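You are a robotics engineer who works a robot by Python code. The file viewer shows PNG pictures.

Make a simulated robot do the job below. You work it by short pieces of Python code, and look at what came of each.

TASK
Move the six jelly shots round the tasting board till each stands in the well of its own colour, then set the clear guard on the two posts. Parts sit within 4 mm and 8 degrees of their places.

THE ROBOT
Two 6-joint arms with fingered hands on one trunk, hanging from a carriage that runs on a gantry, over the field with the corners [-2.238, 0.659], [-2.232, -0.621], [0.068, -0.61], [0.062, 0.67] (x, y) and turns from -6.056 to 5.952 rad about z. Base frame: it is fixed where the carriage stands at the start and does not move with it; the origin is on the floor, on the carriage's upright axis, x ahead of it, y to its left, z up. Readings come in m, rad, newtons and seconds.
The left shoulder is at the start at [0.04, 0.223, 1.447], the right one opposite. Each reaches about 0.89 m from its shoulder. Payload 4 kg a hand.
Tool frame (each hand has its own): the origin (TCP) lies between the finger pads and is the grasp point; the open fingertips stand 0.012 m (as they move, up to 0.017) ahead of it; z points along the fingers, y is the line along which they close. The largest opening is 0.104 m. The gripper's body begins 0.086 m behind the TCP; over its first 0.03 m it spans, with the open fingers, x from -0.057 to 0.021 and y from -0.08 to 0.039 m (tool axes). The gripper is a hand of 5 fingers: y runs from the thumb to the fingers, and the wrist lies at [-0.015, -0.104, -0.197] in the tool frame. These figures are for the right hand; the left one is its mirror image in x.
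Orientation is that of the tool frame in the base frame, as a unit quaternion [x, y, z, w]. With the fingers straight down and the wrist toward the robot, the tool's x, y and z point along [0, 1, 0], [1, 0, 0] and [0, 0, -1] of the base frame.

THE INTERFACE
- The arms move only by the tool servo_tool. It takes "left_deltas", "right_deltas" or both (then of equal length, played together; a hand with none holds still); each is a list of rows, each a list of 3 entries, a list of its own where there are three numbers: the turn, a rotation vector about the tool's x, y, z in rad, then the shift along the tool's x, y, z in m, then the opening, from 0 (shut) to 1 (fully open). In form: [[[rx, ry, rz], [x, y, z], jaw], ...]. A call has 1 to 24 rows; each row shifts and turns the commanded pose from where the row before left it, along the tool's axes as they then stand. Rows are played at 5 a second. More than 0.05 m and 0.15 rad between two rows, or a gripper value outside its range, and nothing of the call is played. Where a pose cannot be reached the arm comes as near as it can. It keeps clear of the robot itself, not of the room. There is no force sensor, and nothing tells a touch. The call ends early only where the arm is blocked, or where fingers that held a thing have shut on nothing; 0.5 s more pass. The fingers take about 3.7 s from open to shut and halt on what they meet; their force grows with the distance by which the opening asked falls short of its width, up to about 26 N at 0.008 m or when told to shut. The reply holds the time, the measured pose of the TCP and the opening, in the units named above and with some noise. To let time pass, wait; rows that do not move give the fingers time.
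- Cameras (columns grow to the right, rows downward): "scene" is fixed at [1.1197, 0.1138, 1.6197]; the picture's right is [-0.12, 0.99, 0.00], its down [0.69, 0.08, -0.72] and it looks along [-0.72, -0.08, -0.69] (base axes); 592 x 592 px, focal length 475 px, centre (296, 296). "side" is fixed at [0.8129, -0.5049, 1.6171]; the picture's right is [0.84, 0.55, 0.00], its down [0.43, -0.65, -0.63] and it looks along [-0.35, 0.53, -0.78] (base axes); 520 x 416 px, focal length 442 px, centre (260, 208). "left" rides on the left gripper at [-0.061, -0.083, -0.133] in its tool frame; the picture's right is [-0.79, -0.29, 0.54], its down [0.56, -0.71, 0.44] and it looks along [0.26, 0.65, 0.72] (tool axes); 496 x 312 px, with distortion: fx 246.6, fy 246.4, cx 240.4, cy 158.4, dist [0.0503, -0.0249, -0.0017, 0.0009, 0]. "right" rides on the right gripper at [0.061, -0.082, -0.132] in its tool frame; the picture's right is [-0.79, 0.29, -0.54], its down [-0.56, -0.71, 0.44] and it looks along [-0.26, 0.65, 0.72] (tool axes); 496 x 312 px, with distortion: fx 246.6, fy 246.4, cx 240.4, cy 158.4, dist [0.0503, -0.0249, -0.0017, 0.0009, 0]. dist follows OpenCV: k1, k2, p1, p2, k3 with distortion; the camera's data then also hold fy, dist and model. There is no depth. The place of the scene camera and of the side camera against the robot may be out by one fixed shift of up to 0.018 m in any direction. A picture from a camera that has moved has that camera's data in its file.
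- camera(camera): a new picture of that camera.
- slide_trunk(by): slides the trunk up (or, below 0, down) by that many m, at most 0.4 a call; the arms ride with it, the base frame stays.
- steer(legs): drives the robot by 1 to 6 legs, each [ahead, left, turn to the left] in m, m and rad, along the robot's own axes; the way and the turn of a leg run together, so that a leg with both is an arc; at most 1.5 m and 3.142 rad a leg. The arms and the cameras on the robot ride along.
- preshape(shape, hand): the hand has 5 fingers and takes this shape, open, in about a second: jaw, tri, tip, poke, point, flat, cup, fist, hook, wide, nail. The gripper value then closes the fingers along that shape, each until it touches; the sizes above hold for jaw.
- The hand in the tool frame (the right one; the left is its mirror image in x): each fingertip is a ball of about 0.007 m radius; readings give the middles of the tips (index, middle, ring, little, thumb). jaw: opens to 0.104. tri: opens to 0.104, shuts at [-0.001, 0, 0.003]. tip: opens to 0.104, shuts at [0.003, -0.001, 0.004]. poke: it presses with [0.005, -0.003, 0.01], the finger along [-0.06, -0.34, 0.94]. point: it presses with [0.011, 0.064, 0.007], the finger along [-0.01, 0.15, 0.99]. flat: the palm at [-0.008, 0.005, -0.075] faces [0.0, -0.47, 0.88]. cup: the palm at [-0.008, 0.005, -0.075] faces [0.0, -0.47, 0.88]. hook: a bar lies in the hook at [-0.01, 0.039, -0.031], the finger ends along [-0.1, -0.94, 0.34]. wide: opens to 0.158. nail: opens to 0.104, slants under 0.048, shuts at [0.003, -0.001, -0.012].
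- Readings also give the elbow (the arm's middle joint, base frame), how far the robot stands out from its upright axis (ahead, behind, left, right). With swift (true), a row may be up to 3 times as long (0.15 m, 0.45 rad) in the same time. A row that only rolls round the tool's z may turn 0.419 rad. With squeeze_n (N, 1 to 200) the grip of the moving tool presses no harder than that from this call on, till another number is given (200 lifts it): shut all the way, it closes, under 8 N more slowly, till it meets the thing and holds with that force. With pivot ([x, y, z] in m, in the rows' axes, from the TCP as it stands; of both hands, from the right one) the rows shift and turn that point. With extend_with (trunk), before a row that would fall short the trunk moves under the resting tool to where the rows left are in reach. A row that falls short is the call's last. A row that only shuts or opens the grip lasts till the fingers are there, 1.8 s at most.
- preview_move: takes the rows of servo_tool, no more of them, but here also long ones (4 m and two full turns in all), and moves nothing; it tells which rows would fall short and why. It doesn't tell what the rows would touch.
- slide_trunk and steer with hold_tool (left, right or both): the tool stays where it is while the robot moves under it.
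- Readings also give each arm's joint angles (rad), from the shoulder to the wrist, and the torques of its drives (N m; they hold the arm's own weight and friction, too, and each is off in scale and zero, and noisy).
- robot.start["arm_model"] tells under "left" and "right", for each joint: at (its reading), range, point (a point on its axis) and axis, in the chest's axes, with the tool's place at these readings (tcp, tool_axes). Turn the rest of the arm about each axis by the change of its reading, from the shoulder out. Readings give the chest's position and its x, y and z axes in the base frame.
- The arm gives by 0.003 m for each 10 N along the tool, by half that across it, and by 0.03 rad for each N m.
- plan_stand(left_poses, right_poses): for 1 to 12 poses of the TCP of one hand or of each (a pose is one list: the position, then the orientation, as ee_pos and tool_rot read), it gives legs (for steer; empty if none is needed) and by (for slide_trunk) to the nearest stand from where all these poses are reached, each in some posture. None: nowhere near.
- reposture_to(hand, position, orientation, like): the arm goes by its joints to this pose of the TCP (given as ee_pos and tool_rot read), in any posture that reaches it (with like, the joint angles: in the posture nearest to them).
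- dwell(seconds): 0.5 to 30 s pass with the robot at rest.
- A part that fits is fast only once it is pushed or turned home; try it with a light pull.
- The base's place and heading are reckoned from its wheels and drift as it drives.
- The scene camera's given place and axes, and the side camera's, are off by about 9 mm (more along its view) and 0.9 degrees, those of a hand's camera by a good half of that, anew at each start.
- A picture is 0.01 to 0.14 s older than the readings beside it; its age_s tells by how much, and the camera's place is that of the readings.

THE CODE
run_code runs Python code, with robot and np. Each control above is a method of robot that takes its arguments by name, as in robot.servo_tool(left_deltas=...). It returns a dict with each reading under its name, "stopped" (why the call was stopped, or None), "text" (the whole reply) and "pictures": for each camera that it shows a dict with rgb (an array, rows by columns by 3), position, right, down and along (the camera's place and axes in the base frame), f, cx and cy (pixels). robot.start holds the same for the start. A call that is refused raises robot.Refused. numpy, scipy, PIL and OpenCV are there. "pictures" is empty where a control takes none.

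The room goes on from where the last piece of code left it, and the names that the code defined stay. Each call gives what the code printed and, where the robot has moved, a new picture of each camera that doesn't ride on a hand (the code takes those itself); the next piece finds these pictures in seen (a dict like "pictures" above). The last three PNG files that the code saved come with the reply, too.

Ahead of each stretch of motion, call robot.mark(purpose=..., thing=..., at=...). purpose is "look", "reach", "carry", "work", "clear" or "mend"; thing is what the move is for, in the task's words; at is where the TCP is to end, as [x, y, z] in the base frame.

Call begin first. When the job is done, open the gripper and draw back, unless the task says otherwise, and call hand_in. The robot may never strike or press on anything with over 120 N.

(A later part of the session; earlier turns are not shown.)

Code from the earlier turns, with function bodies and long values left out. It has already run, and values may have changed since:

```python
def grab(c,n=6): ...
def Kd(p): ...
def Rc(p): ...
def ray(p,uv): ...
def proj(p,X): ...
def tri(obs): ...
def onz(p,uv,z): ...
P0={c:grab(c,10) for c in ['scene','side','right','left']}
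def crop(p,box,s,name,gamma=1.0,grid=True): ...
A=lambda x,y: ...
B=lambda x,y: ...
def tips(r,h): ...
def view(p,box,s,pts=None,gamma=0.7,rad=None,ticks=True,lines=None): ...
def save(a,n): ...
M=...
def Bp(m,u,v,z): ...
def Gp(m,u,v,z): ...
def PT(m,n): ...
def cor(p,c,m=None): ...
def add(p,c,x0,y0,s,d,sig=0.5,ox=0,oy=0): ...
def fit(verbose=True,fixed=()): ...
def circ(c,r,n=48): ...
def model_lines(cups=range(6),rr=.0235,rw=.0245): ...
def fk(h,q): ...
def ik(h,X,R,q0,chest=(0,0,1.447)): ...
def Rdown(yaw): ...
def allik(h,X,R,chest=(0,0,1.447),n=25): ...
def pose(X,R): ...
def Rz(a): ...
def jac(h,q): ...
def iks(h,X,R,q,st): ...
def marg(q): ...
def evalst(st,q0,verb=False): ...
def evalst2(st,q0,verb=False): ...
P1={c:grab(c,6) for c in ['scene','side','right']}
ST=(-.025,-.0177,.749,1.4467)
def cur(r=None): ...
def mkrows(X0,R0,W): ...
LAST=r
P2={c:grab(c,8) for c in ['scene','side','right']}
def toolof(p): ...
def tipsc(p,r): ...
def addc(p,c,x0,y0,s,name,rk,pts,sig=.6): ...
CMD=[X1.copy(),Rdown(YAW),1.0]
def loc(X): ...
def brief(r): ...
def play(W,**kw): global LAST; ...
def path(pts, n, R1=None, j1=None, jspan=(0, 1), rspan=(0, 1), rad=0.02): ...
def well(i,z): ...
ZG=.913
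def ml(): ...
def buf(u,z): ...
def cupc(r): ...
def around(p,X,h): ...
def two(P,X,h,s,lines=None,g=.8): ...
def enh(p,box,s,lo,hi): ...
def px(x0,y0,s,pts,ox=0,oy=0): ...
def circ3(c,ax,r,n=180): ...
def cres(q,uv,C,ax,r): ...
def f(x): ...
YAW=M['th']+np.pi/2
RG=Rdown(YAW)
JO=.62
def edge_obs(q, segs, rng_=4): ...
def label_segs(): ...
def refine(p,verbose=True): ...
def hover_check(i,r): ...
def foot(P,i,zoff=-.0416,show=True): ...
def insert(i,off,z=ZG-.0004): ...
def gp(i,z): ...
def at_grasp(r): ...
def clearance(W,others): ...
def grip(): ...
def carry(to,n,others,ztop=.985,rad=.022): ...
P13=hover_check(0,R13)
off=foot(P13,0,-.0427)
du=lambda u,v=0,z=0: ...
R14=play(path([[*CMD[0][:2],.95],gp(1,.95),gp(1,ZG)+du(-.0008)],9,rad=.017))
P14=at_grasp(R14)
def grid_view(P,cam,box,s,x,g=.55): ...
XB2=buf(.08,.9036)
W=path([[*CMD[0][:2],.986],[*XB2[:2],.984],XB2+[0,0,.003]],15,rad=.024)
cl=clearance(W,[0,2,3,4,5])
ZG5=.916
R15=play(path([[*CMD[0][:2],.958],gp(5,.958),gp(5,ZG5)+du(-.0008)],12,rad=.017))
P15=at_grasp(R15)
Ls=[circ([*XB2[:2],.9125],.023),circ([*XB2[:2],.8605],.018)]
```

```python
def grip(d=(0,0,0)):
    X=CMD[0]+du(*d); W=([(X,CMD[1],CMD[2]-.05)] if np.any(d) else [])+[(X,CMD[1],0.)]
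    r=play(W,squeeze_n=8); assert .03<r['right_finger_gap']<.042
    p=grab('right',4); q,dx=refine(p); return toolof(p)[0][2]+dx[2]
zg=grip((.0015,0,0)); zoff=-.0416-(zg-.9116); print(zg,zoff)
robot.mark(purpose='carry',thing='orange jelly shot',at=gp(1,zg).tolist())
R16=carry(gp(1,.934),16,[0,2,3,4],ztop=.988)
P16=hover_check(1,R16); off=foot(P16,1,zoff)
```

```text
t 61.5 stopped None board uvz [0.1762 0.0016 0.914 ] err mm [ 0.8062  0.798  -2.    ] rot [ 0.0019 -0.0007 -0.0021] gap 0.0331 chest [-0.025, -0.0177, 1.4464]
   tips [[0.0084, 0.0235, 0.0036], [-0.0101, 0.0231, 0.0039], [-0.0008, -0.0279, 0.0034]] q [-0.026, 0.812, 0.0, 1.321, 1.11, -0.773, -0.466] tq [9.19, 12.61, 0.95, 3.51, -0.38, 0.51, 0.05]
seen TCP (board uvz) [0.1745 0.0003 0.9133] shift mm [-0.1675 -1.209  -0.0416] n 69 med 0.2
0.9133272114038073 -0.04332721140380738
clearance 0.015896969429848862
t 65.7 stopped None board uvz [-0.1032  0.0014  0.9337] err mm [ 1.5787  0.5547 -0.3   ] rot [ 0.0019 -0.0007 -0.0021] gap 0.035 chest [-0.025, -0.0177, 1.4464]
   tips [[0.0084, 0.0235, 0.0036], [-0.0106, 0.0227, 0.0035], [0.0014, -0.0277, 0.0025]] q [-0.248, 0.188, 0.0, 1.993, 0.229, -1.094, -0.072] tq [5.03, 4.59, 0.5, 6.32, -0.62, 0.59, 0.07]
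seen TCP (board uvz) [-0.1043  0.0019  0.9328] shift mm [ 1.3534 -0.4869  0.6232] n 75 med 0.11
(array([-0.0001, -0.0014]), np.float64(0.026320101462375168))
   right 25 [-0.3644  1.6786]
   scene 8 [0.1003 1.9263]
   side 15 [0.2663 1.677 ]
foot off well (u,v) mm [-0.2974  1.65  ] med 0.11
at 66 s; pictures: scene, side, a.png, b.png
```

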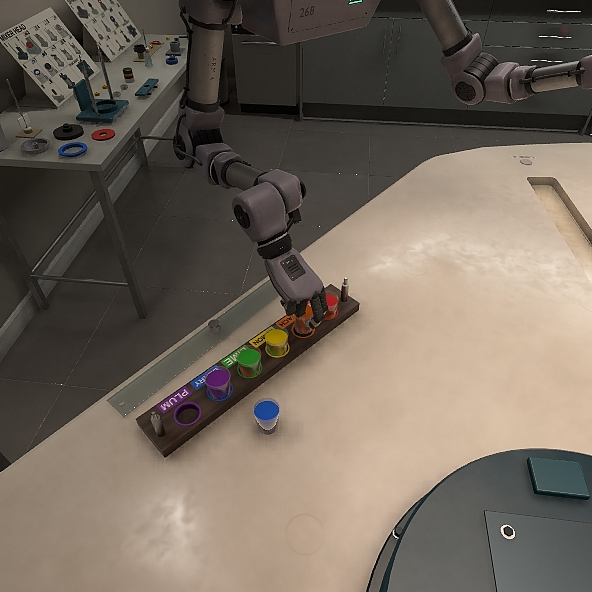

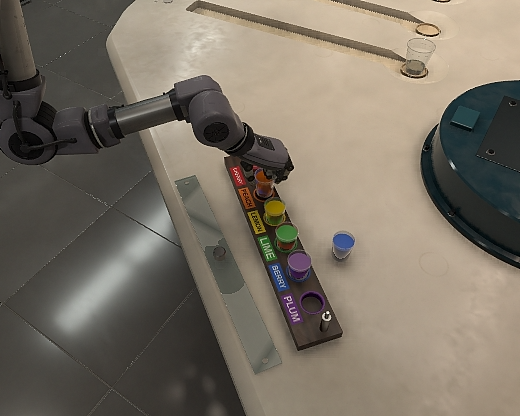

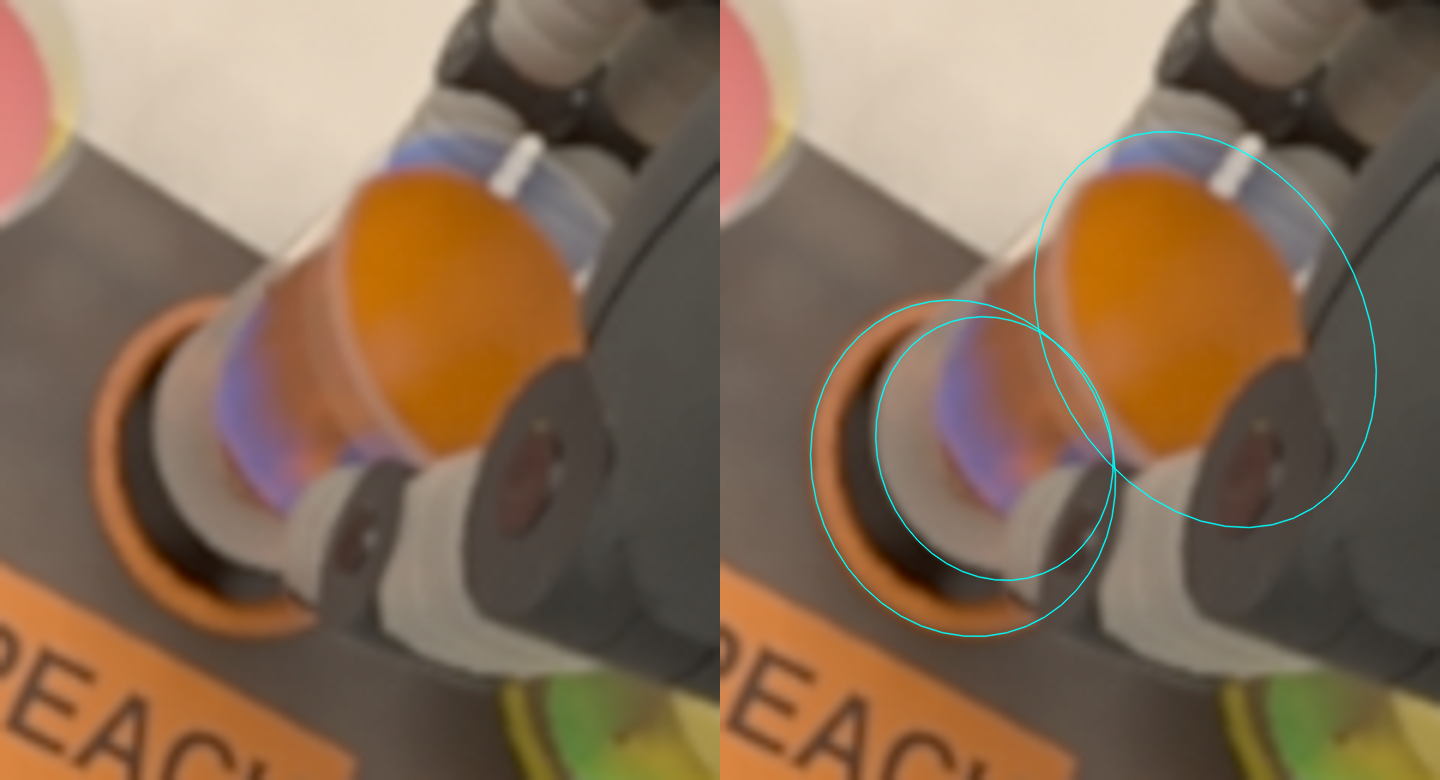

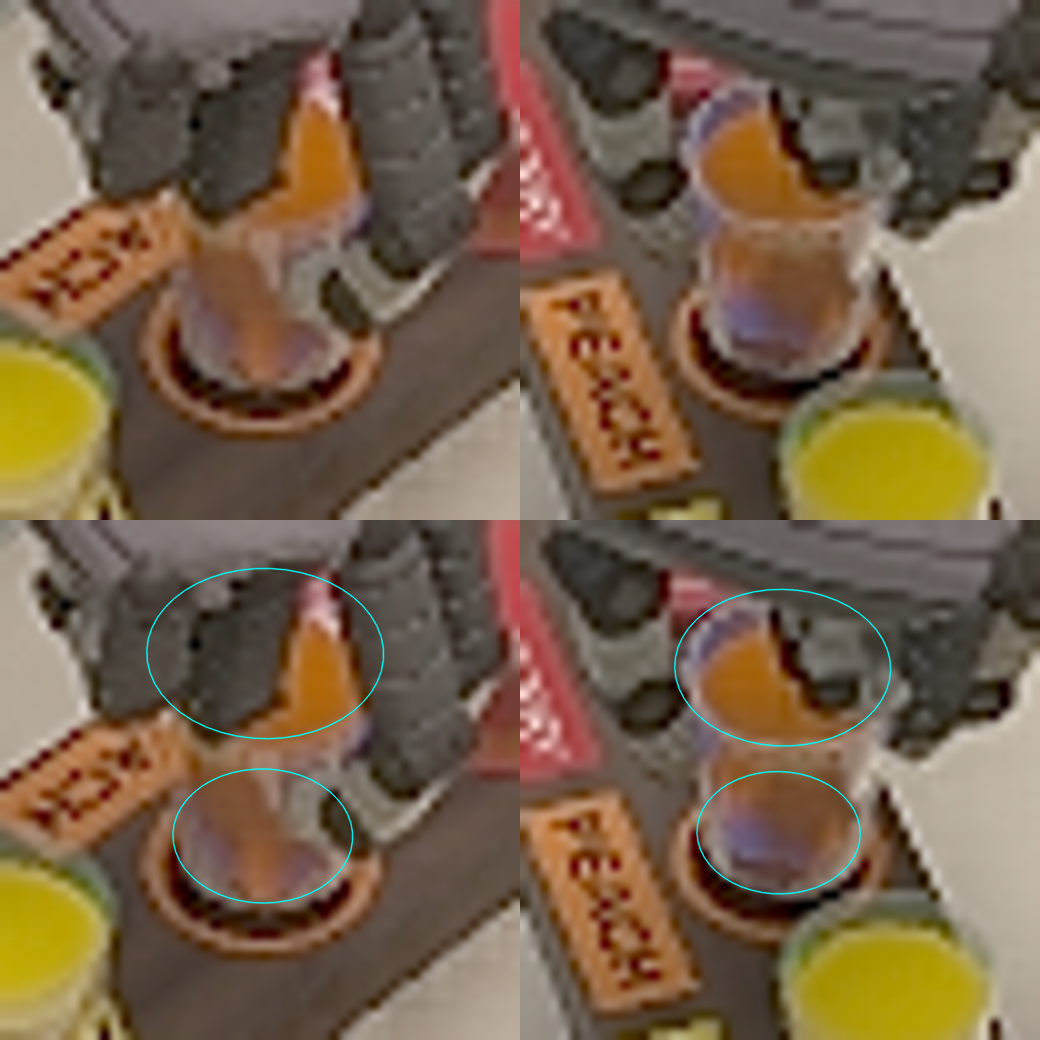

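```python
insert(1,off,zg+.0006)
robot.mark(purpose='clear',thing='orange jelly shot',at=well(1,.95).tolist())
play([(CMD[0],CMD[1],JO)])
robot.mark(purpose='reach',thing='purple jelly shot',at=gp(4,ZG5).tolist())
R17=play(path([[*CMD[0][:2],.954],gp(4,.954),gp(4,ZG5)],12,rad=.02))
P17=at_grasp(R17)
save(two(P17,well(1,.9),35,8,ml()),'b.png')
```

```text
t 66.8 stopped None board uvz [-0.1058 -0.0001  0.9146] err mm [-1.2866  0.7673  0.6728] rot [ 0.0019 -0.0007 -0.0021] gap 0.035 chest [-0.0251, -0.0177, 1.4464]
   tips [[0.0084, 0.0235, 0.0036], [-0.0106, 0.0227, 0.0035], [0.0014, -0.0277, 0.0025]] q [-0.253, 0.175, 0.0, 1.939, 0.225, -1.037, -0.091] tq [4.71, 3.88, 0.85, 5.98, -0.72, 0.66, 0.12]
seen TCP (board uvz) [-0.1051 -0.0005  0.9138] shift mm [ 1.3312 -0.2798  0.6032] n 75 med 0.15
t 68.4 stopped None board uvz [-0.1055 -0.0001  0.9149] err mm [-1.0053  0.7378  0.9728] rot [ 0.0019 -0.0007 -0.0021] gap 0.0644 chest [-0.025, -0.0177, 1.4464]
   tips [[0.009, 0.0394, 0.0044], [-0.0101, 0.0384, 0.0035], [0.0, -0.0401, 0.0028]] q [-0.253, 0.175, 0.0, 1.941, 0.225, -1.037, -0.091] tq [4.52, 3.8, 0.92, 5.84, -0.51, 0.6, 0.04]
t 71.2 stopped None board uvz [0.1026 0.0013 0.9143] err mm [-2.1758  0.5382 -1.7   ] rot [ 0.0019 -0.0007 -0.0021] gap 0.0651 chest [-0.025, -0.0177, 1.4464]
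   tips [[0.009, 0.0394, 0.0044], [-0.0101, 0.0384, 0.0035], [0.0, -0.0401, 0.0028]] q [-0.157, 0.738, 0.0, 1.571, 0.862, -0.775, -0.202] tq [7.78, 10.82, 0.72, 4.34, -0.61, 0.57, 0.14]
seen TCP (board uvz) [0.1032 0.0008 0.9144] shift mm [-0.0925 -1.1116  0.7033] n 80 med 0.13
at 71 s; pictures: scene, side, c.png, a.png, b.png
```

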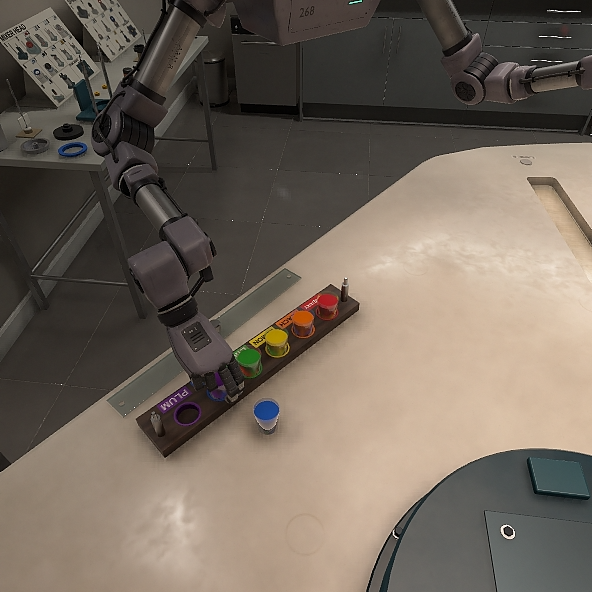

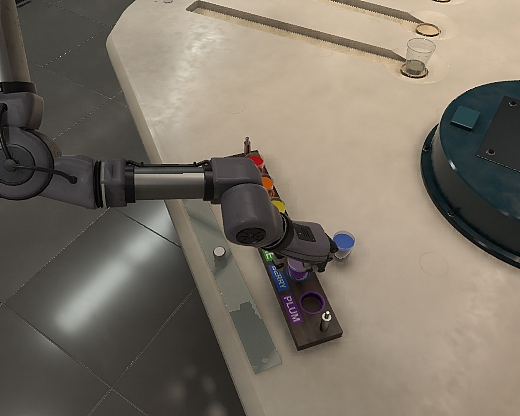

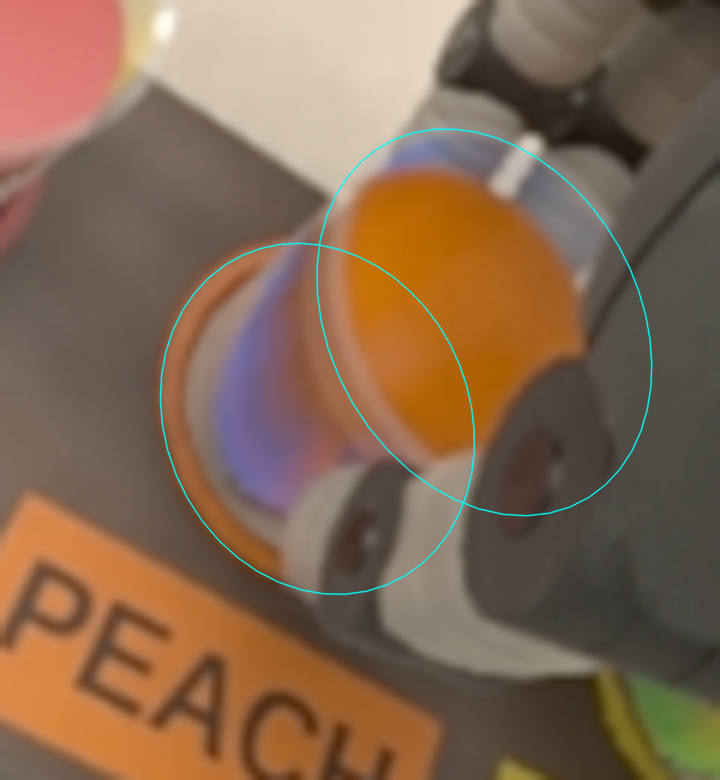

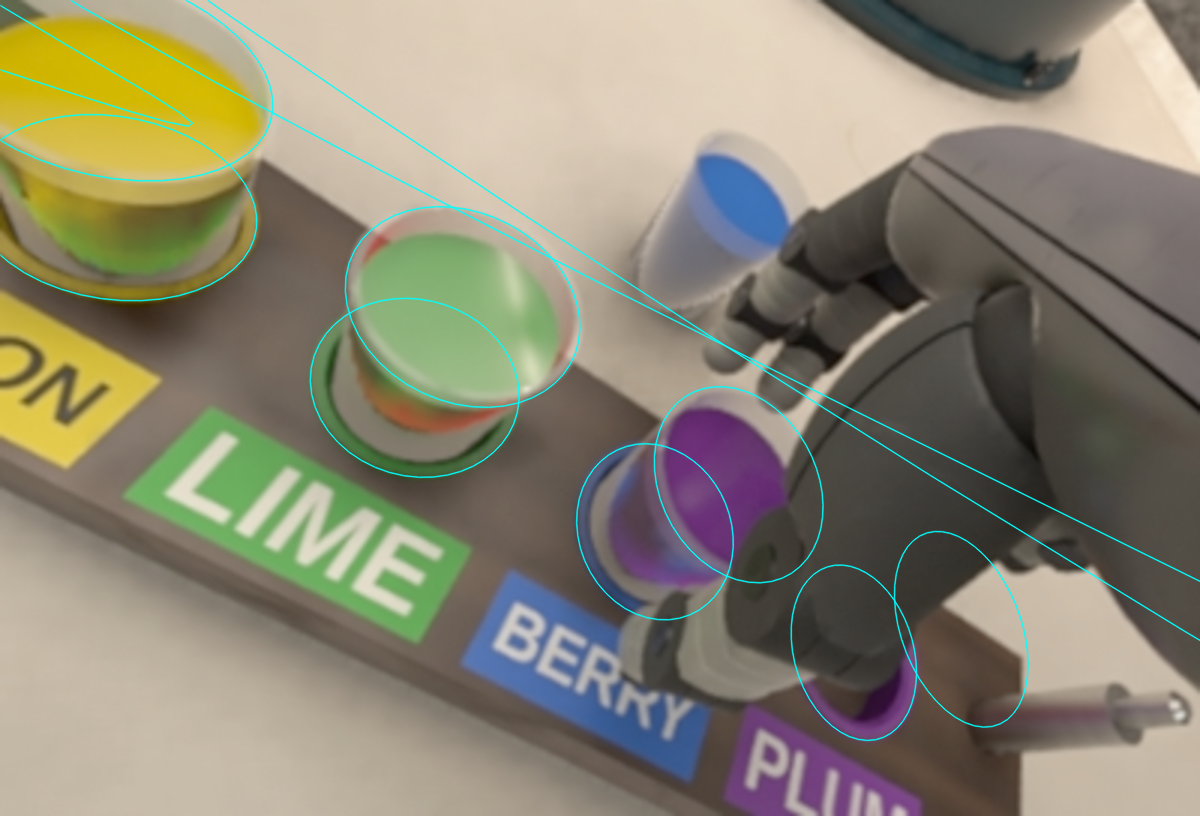

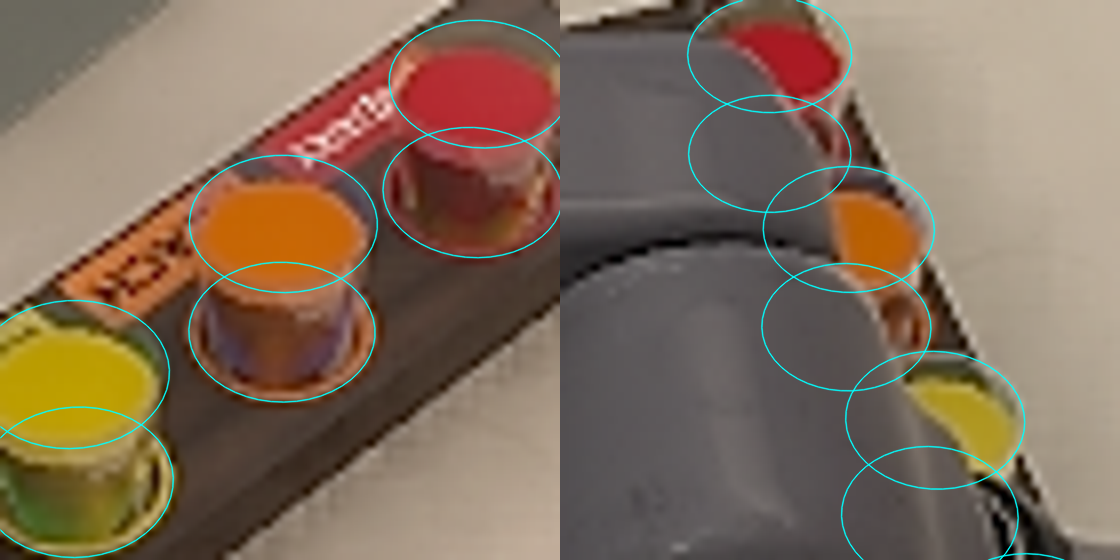

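```python
zg=grip(); zoff=-.0416-(zg-.9116); print(zg,zoff)
robot.mark(purpose='carry',thing='purple jelly shot',at=gp(5,zg).tolist())
R18=play(path([[*CMD[0][:2],.954],gp(5,.954),gp(5,.936)],8,rad=.014))
P18=hover_check(5,R18); off=foot(P18,5,zoff)
```

```text
t 73.3 stopped None board uvz [0.1027 0.0015 0.9146] err mm [-2.0834  0.7418 -1.4   ] rot [ 0.0019 -0.0007 -0.0021] gap 0.0336 chest [-0.025, -0.0177, 1.4464]
   tips [[0.0074, 0.021, 0.0037], [-0.0099, 0.0209, 0.0036], [0.0005, -0.0299, 0.0028]] q [-0.159, 0.738, 0.0, 1.573, 0.86, -0.775, -0.199] tq [7.39, 11.58, 0.53, 3.75, -0.5, 0.53, 0.01]
seen TCP (board uvz) [0.1031 0.0011 0.9144] shift mm [-0.2885 -0.8217  0.342 ] n 85 med 0.12
0.9144260442710039 -0.04442604427100397
t 75.4 stopped None board uvz [0.1738 0.0007 0.9366] err mm [-0.8621 -0.0915  0.6   ] rot [ 0.0019 -0.0007 -0.0021] gap 0.0332 chest [-0.0251, -0.0177, 1.4464]
   tips [[0.0074, 0.021, 0.0037], [-0.0099, 0.0209, 0.0036], [-0.0009, -0.029, 0.0022]] q [-0.066, 0.864, 0.0, 1.398, 1.117, -0.778, -0.391] tq [8.52, 13.54, 0.59, 3.76, -0.48, 0.62, 0.15]
seen TCP (board uvz) [0.174  0.0003 0.9349] shift mm [ 0.6053 -1.3628  1.4023] n 71 med 0.17
(array([-0.0011, -0.0033]), np.float64(0.025724610882122675))
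   right 25 [ 0.3271 -2.211 ]
   scene 8 [ 0.2138 -1.8   ]
   side 15 [ 0.1498 -2.189 ]
foot off well (u,v) mm [ 0.2962 -2.1806] med 0.13
at 75 s; pictures: scene, side, a.png, b.png
```

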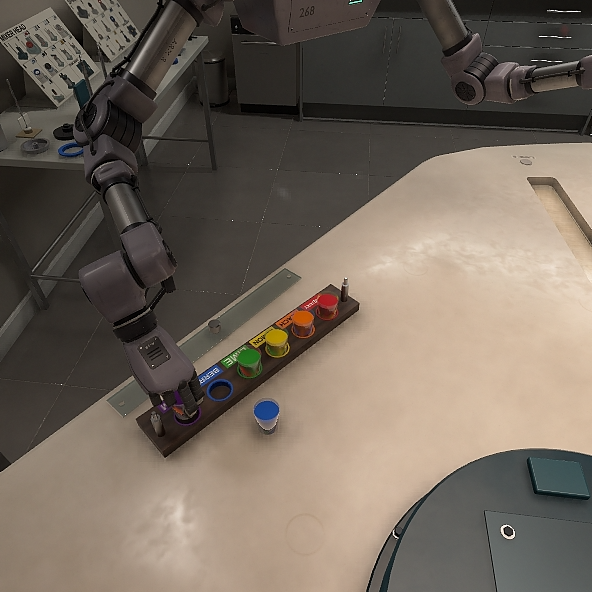

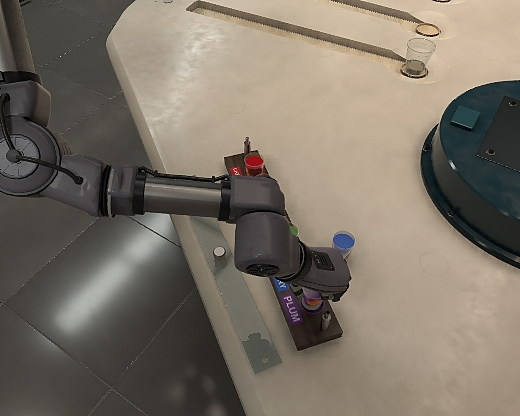

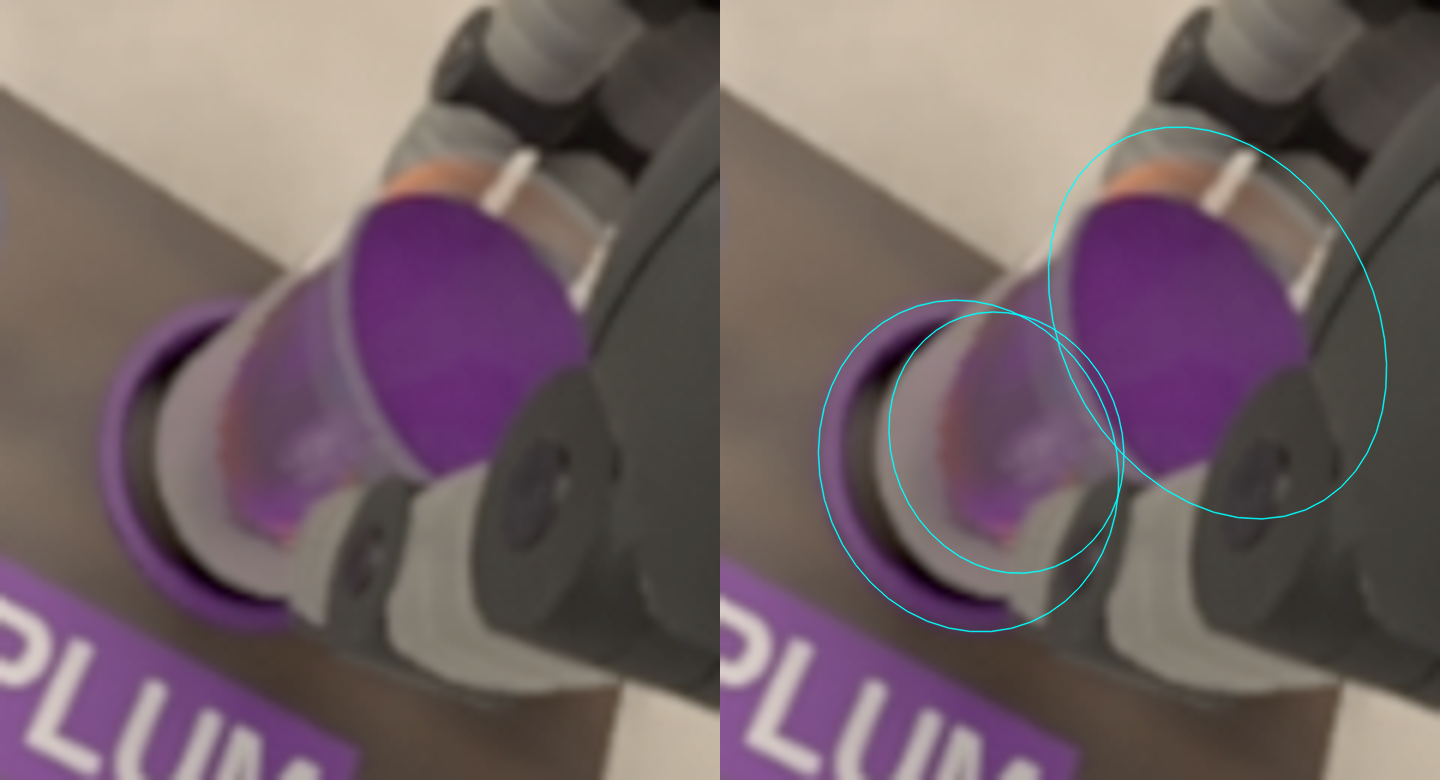

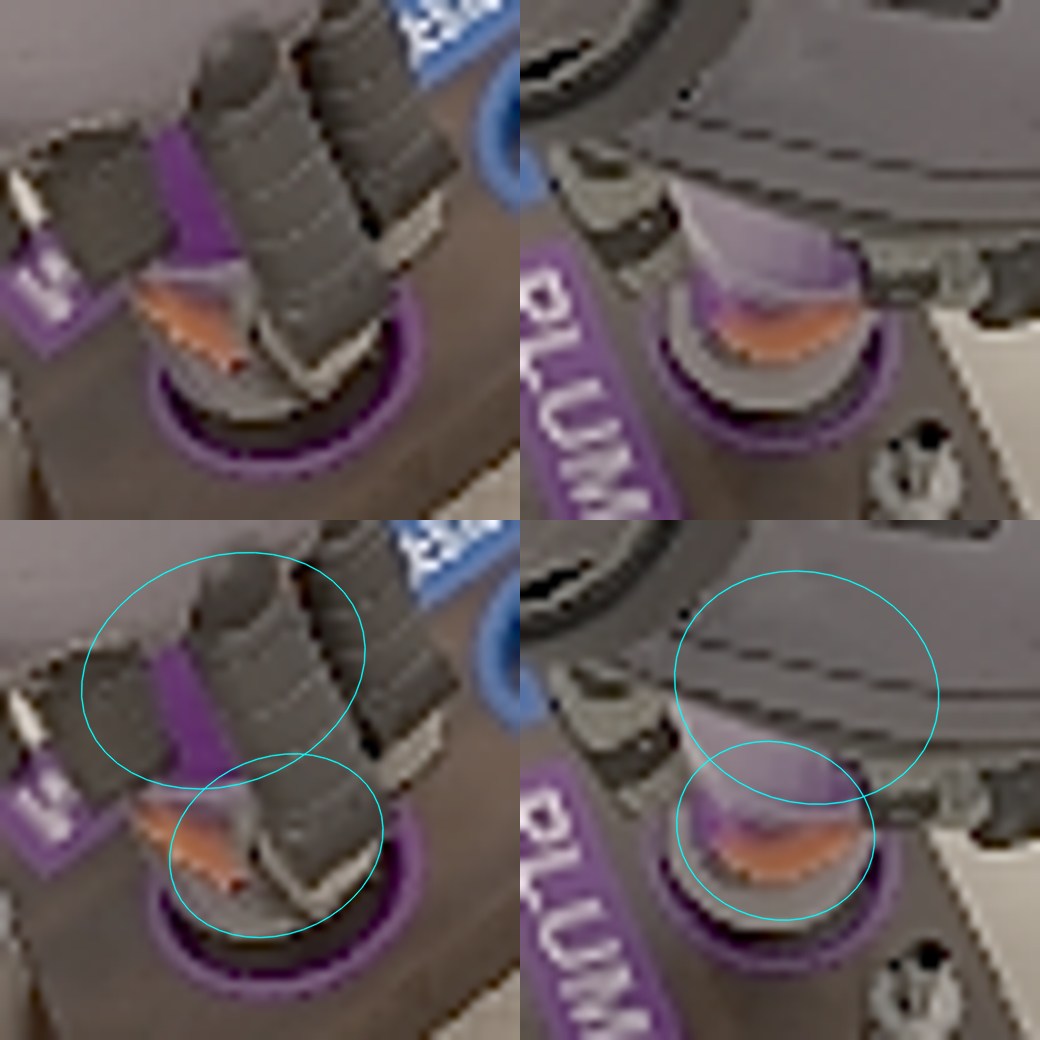

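```python
insert(5,off*.9,zg+.001)
robot.mark(purpose='clear',thing='purple jelly shot',at=well(5,.955).tolist())
play([(CMD[0],CMD[1],JO)])
XR=np.r_[XB2[:2],.9035]+du(0.0003,.0003)
robot.mark(purpose='reach',thing='blue jelly shot',at=XR.tolist())
R19=play(path([[*CMD[0][:2],.958],[*XR[:2],.958],XR],11,rad=.017))
P19={c:grab(c,5) for c in ['scene','side','right']}; q=cor(P19['right'],'right'); print(loc(toolof(P19['right'])[0]))
Ls=[circ([*XB2[:2],.9125],.023),circ([*XB2[:2],.8605],.018)]
save(view(q,(0,40,400,312),3,None,0.7,lines=Ls),'a.png')
save(two(P19,Bp(M,.15,.03,.9),45,6,ml()+Ls),'b.png')
```

```text
t 76.5 stopped None board uvz [0.174  0.0038 0.9165] err mm [-0.4121  1.055   1.074 ] rot [ 0.0007  0.0019 -0.0002] gap 0.0327 chest [-0.025, -0.0177, 1.4464]
   tips [[0.0074, 0.021, 0.0037], [-0.0099, 0.0209, 0.0036], [-0.0009, -0.029, 0.0022]] q [-0.019, 0.808, 0.0, 1.323, 1.105, -0.778, -0.461] tq [9.25, 13.16, 0.43, 3.6, -0.46, 0.55, 0.07]
seen TCP (board uvz) [0.1733 0.0025 0.9145] shift mm [-0.0291 -1.6979 -0.506 ] n 69 med 0.16
t 78.1 stopped None board uvz [0.1741 0.0038 0.9168] err mm [-0.2714  1.0403  1.374 ] rot [-0.0019  0.0007 -0.0021] gap 0.0671 chest [-0.025, -0.0177, 1.4464]
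   tips [[0.0086, 0.039, 0.0034], [-0.0098, 0.0398, 0.0056], [-0.0002, -0.04, 0.0034]] q [-0.021, 0.808, 0.0, 1.323, 1.103, -0.78, -0.461] tq [9.24, 12.96, 0.93, 3.53, -0.41, 0.46, 0.07]
t 80.9 stopped None board uvz [0.0798 0.107  0.9039] err mm [-0.5281  1.7355  0.4   ] rot [-0.0019  0.0007 -0.0021] gap 0.0671 chest [-0.025, -0.0177, 1.4464]
   tips [[0.0086, 0.039, 0.0034], [-0.0098, 0.0398, 0.0056], [-0.0002, -0.04, 0.0034]] q [0.225, 0.482, 0.0, 1.265, 0.684, -0.908, -0.361] tq [14.25, 9.18, 1.11, 5.59, -0.46, 0.61, 0.08]
[0.0801 0.1062 0.9033]
at 81 s; pictures: scene, side, c.png, a.png, b.png
```

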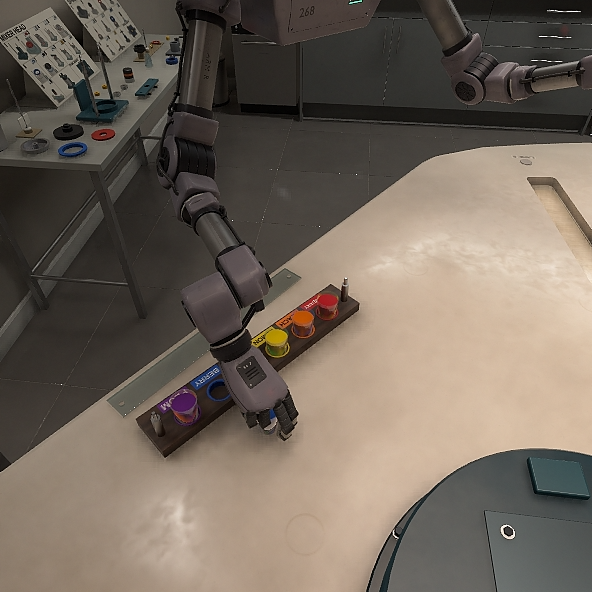

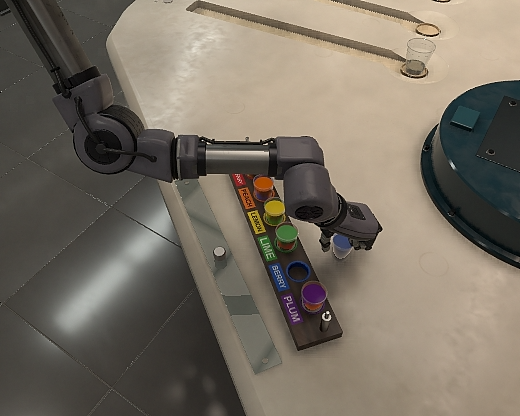

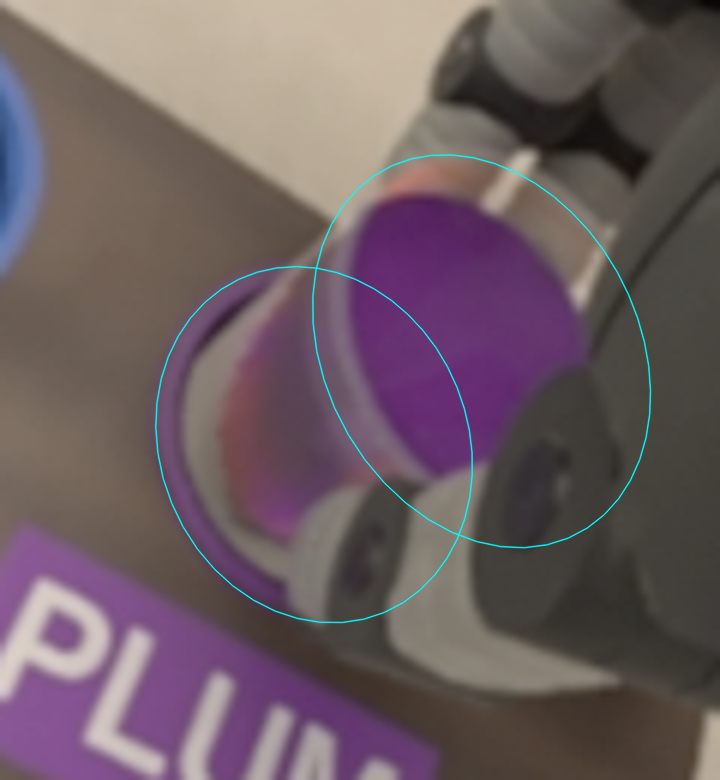

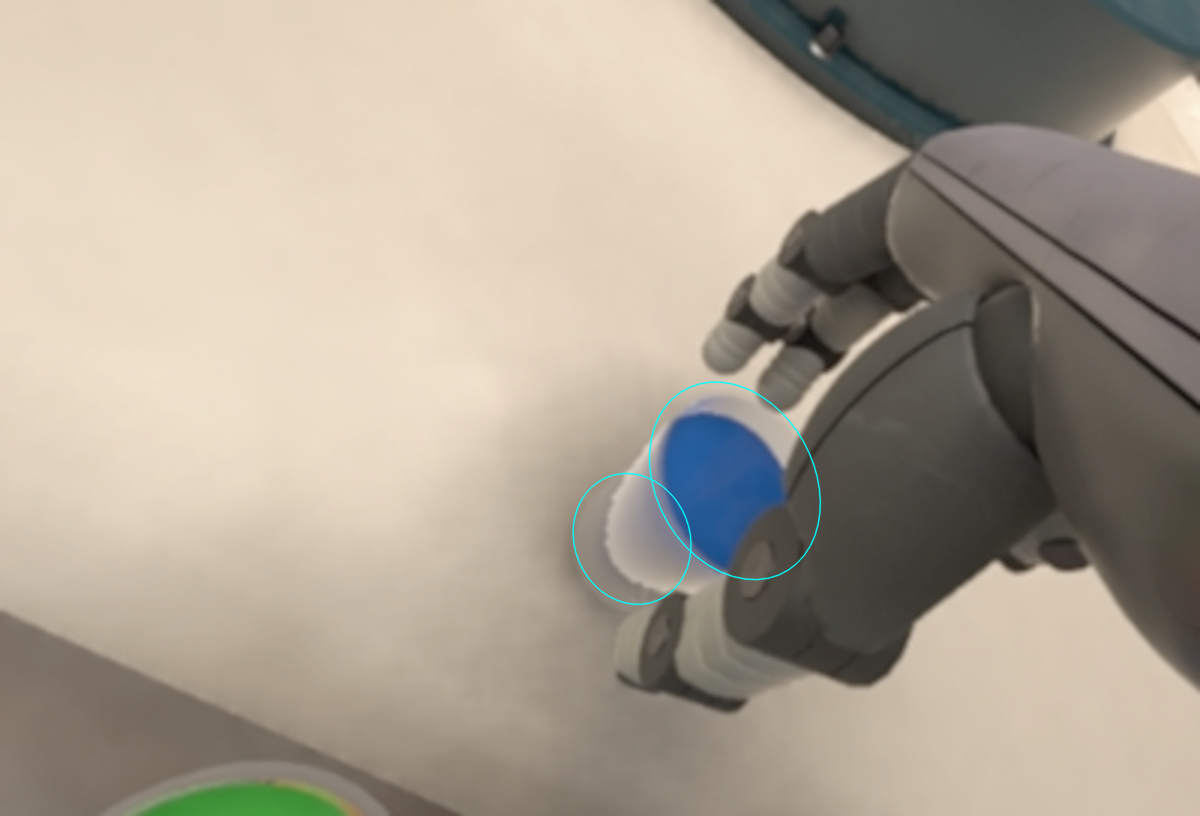

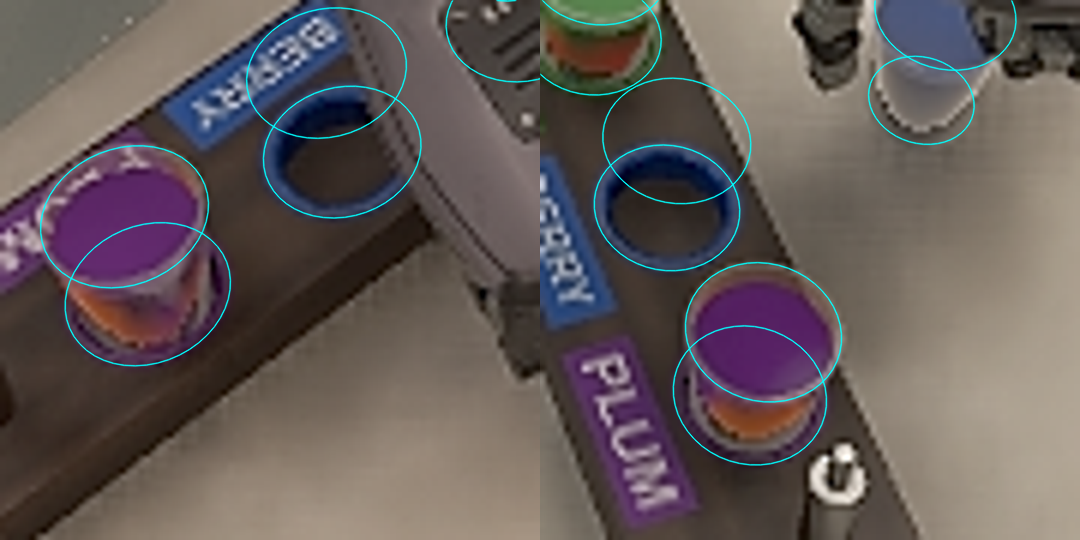

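```python
zg=grip((.001,-.0015,0))+.0101; zoff=-.0416-(zg-.9116); print(zg,zoff)
robot.mark(purpose='carry',thing='blue jelly shot',at=gp(4,zg).tolist())
R20=carry(gp(4,.935),11,[0,1,2,3,5],ztop=.96,rad=.018)
P20=hover_check(4,R20); off=foot(P20,4,zoff)
```

```text
t 83.4 stopped None board uvz [0.0816 0.1053 0.9038] err mm [0.2789 1.482  0.3   ] rot [-0.0019  0.0007 -0.0021] gap 0.0358 chest [-0.025, -0.0177, 1.4464]
   tips [[0.0075, 0.0219, 0.0041], [-0.0106, 0.0216, 0.0043], [0.0, -0.029, 0.003]] q [0.22, 0.485, 0.0, 1.269, 0.688, -0.906, -0.36] tq [14.8, 8.89, 0.41, 5.07, -0.41, 0.58, 0.06]
few edges
0.9130436547502302 -0.043043654750230226
clearance 0.025293926927960744
t 86.0 stopped None board uvz [0.104  0.0008 0.9351] err mm [-0.8135 -0.0311  0.1   ] rot [-0.0038  0.0013 -0.0021] gap 0.0345 chest [-0.025, -0.0178, 1.4464]
   tips [[0.0075, 0.0219, 0.0041], [-0.0106, 0.0216, 0.0043], [0.0004, -0.0289, 0.0035]] q [-0.187, 0.791, 0.0, 1.632, 0.869, -0.784, -0.14] tq [8.22, 11.42, 0.43, 3.81, -0.59, 0.54, 0.03]
seen TCP (board uvz) [0.1045 0.0004 0.9344] shift mm [-0.8836 -0.6838 -0.7203] n 86 med 0.12
(array([-0.0011, -0.0028]), np.float64(0.026157424353447048))
   right 25 [-0.895  -1.0514]
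   scene 8 [-0.6296 -1.8101]
   side 15 [-0.8293 -1.1262]
foot off well (u,v) mm [-0.8681 -1.0843] med 0.12
at 86 s; pictures: scene, side, a.png, b.png
```

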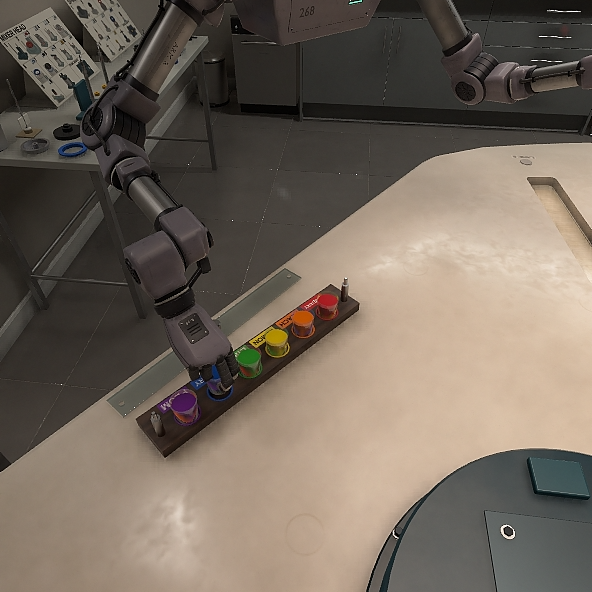

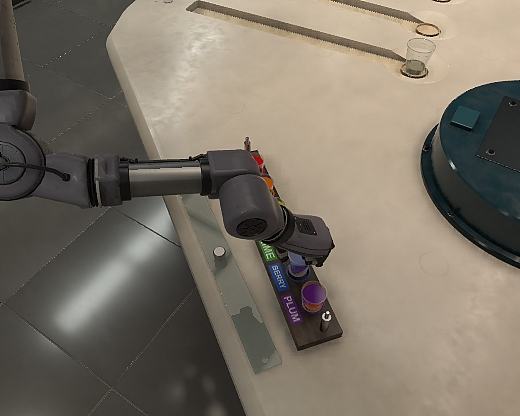

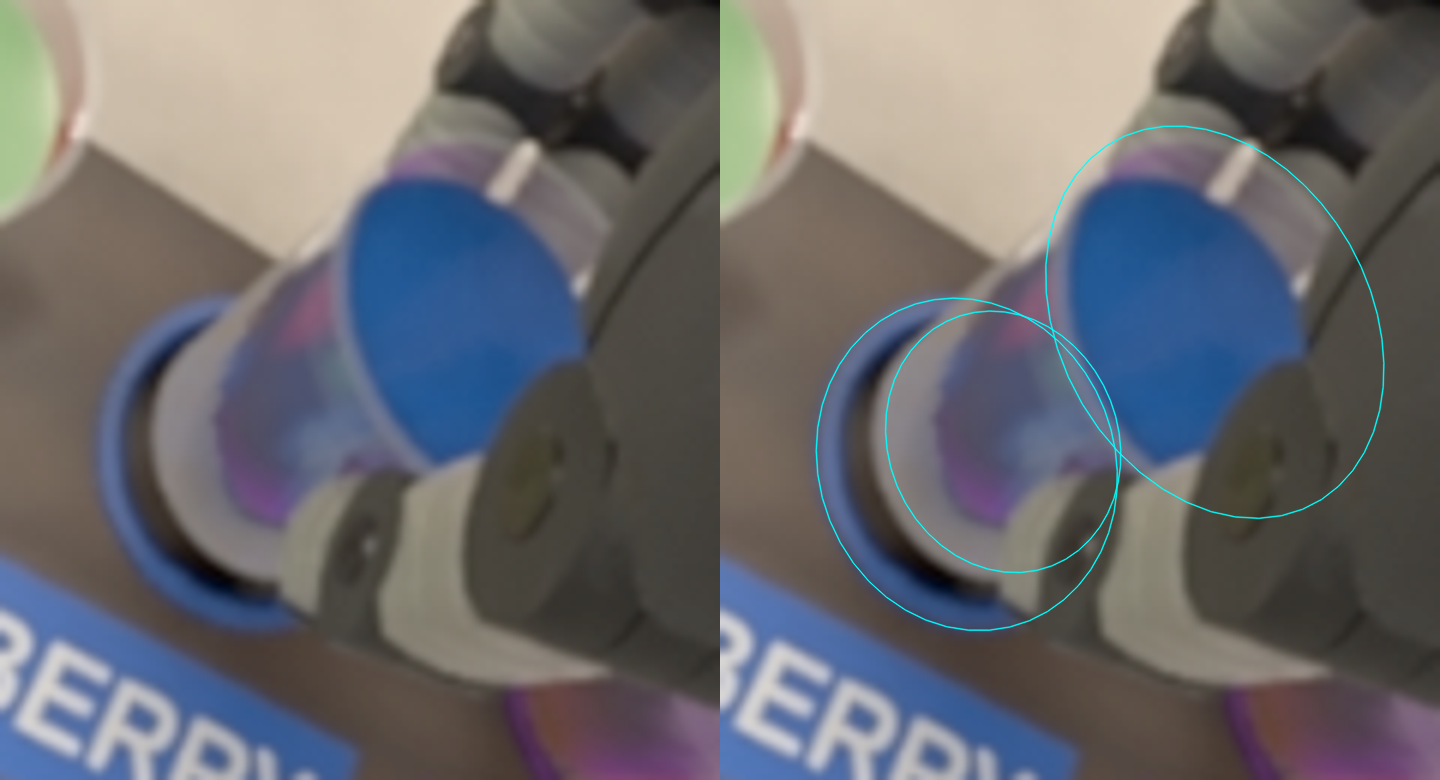

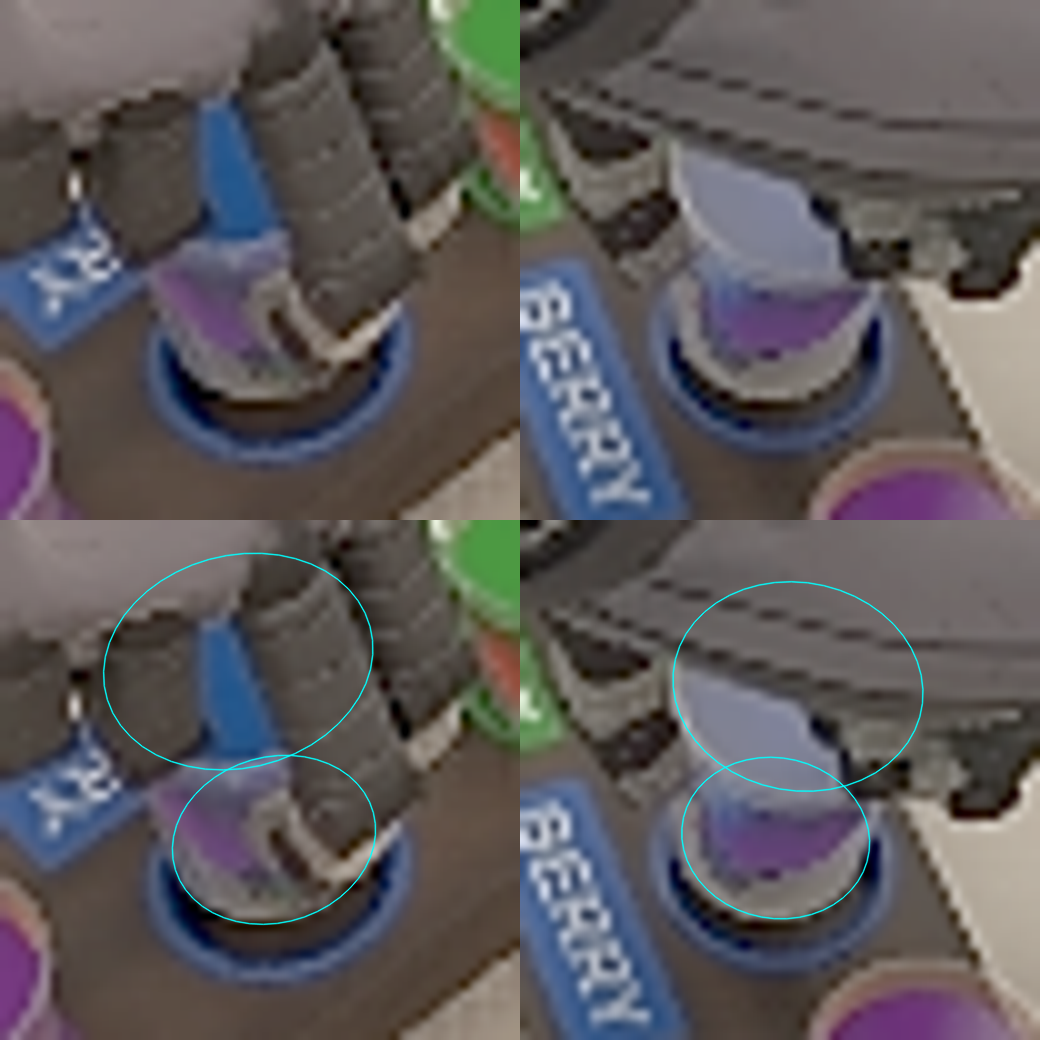

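```python
insert(4,off,zg+.0008)
robot.mark(purpose='clear',thing='blue jelly shot',at=well(4,.955).tolist())
R21=play([(CMD[0],CMD[1],JO)])
P21={c:grab(c,8) for c in ['scene','side','right']}
K=PT(M,'knob'); GY=M['gth']+np.pi/2; print(K,loc(K))
q=np.array(LAST['right_joint angles'])
for X,y in [(well(4,.955),YAW),((well(4,.955)+np.r_[K[:2],.955])/2,YAW+.05),(np.r_[K[:2],.955],GY),(np.r_[K[:2],.92],GY),(np.r_[K[:2],.88],GY),(np.r_[K[:2],.94],GY),(np.r_[K[:2],.975],GY),(Bp(M,.01,-.09,.99),YAW+.03),(Bp(M,0,-.05,.99),YAW),(Bp(M,0,0,.99),YAW),(Bp(M,0,0,.945),YAW)]:
    q,e=iks('right',X,Rdown(y),q,ST); print(loc(X),q,round(e,4),round(marg(q),3),round(np.linalg.svd(jac('right',q))[1][-1],4))
Ls=[circ(K,.012),circ([*K[:2],M['zt']+M['gt']],.012)]
print({k:around(cor(P21[k],k),K-[0,0,.01],20) for k in ('scene','side')})
save(np.vstack([two(P0,K-[0,0,.01],20,14,None,.7),two(P0,K-[0,0,.01],20,14,Ls,.7)]),'a.png')
```

```text
t 87.2 stopped None board uvz [0.1048 0.0035 0.9138] err mm [-0.8244  1.6387 -0.0437] rot [-0.0038  0.0013 -0.0021] gap 0.0345 chest [-0.025, -0.0177, 1.4464]
   tips [[0.0075, 0.0219, 0.0041], [-0.0106, 0.0216, 0.0043], [0.0004, -0.0289, 0.0035]] q [-0.152, 0.735, 0.0, 1.562, 0.864, -0.775, -0.211] tq [7.88, 11.02, 0.59, 4.27, -0.6, 0.61, 0.12]
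seen TCP (board uvz) [0.1046 0.0018 0.9131] shift mm [-0.2359 -0.1358  0.8512] n 84 med 0.11
t 88.7 stopped None board uvz [0.1049 0.0033 0.9136] err mm [-0.7761  1.4204 -0.2437] rot [-0.0019  0.0007 -0.0021] gap 0.0631 chest [-0.025, -0.0177, 1.4464]
   tips [[0.0089, 0.0392, 0.004], [-0.0106, 0.0397, 0.0039], [-0.0001, -0.041, 0.003]] q [-0.152, 0.737, 0.0, 1.562, 0.864, -0.775, -0.211] tq [7.7, 10.93, 0.77, 3.7, -0.49, 0.66, 0.06]
[ 0.4848 -0.1462  0.8885] [ 0.0171 -0.1332  0.8885]
[0.1048 0.     0.955 ] [-0.2205  0.8501  0.      1.69    0.8766 -0.7851 -0.0706] 0.0 0.823 0.0887
[ 0.0609 -0.0666  0.955 ] [-0.591   1.0155  0.      1.9119  0.7256 -0.5448  0.2182] 0.0 0.561 0.058
[ 0.0171 -0.1332  0.955 ] [-0.9839  1.1725  0.      1.978   0.042  -0.2632  0.9451] 0.0 0.168 0.0119
[ 0.0171 -0.1332  0.92  ] [-0.794   0.922   0.      1.9678  0.5007 -0.4201  0.2864] 0.0 0.358 0.0545
[ 0.0171 -0.1332  0.88  ] [-0.6723  0.7608  0.      1.8653  0.6483 -0.479  -0.0111] 0.0 0.48 0.0734
[ 0.0171 -0.1332  0.94  ] [-0.8817  1.0382  0.      1.9975  0.3436 -0.3556  0.5393] 0.0 0.27 0.0327
[ 0.0171 -0.1332  0.975 ] [-1.0577  1.3177  0.      1.9179 -0.3999 -0.2055  1.5103] 0.0122 0.094 0.0
[ 0.01 -0.09  0.99] [-1.0454  1.4565  0.      1.97   -0.3448 -0.3009  1.6384] 0.0 0.106 0.0054
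[-0.   -0.05  0.99] [-1.1519  1.8071  0.      1.8751 -0.7343 -0.3531  2.3831] 0.0078 0.0 0.0241
[0.   0.   0.99] [-1.1519  2.0119  0.      1.7848 -0.8303 -0.3178  2.6939] 0.0214 0.0 0.0257
[0.    0.    0.945] [-1.1519  1.9932  0.      1.7331 -1.0316 -0.2659  2.8812] 0.0626 0.0 0.0207
{'scene': (np.int64(194), np.int64(306), np.int64(234), np.int64(346)), 'side': (np.int64(199), np.int64(234), np.int64(239), np.int64(274))}
at 89 s; pictures: scene, side, c.png, a.png
```

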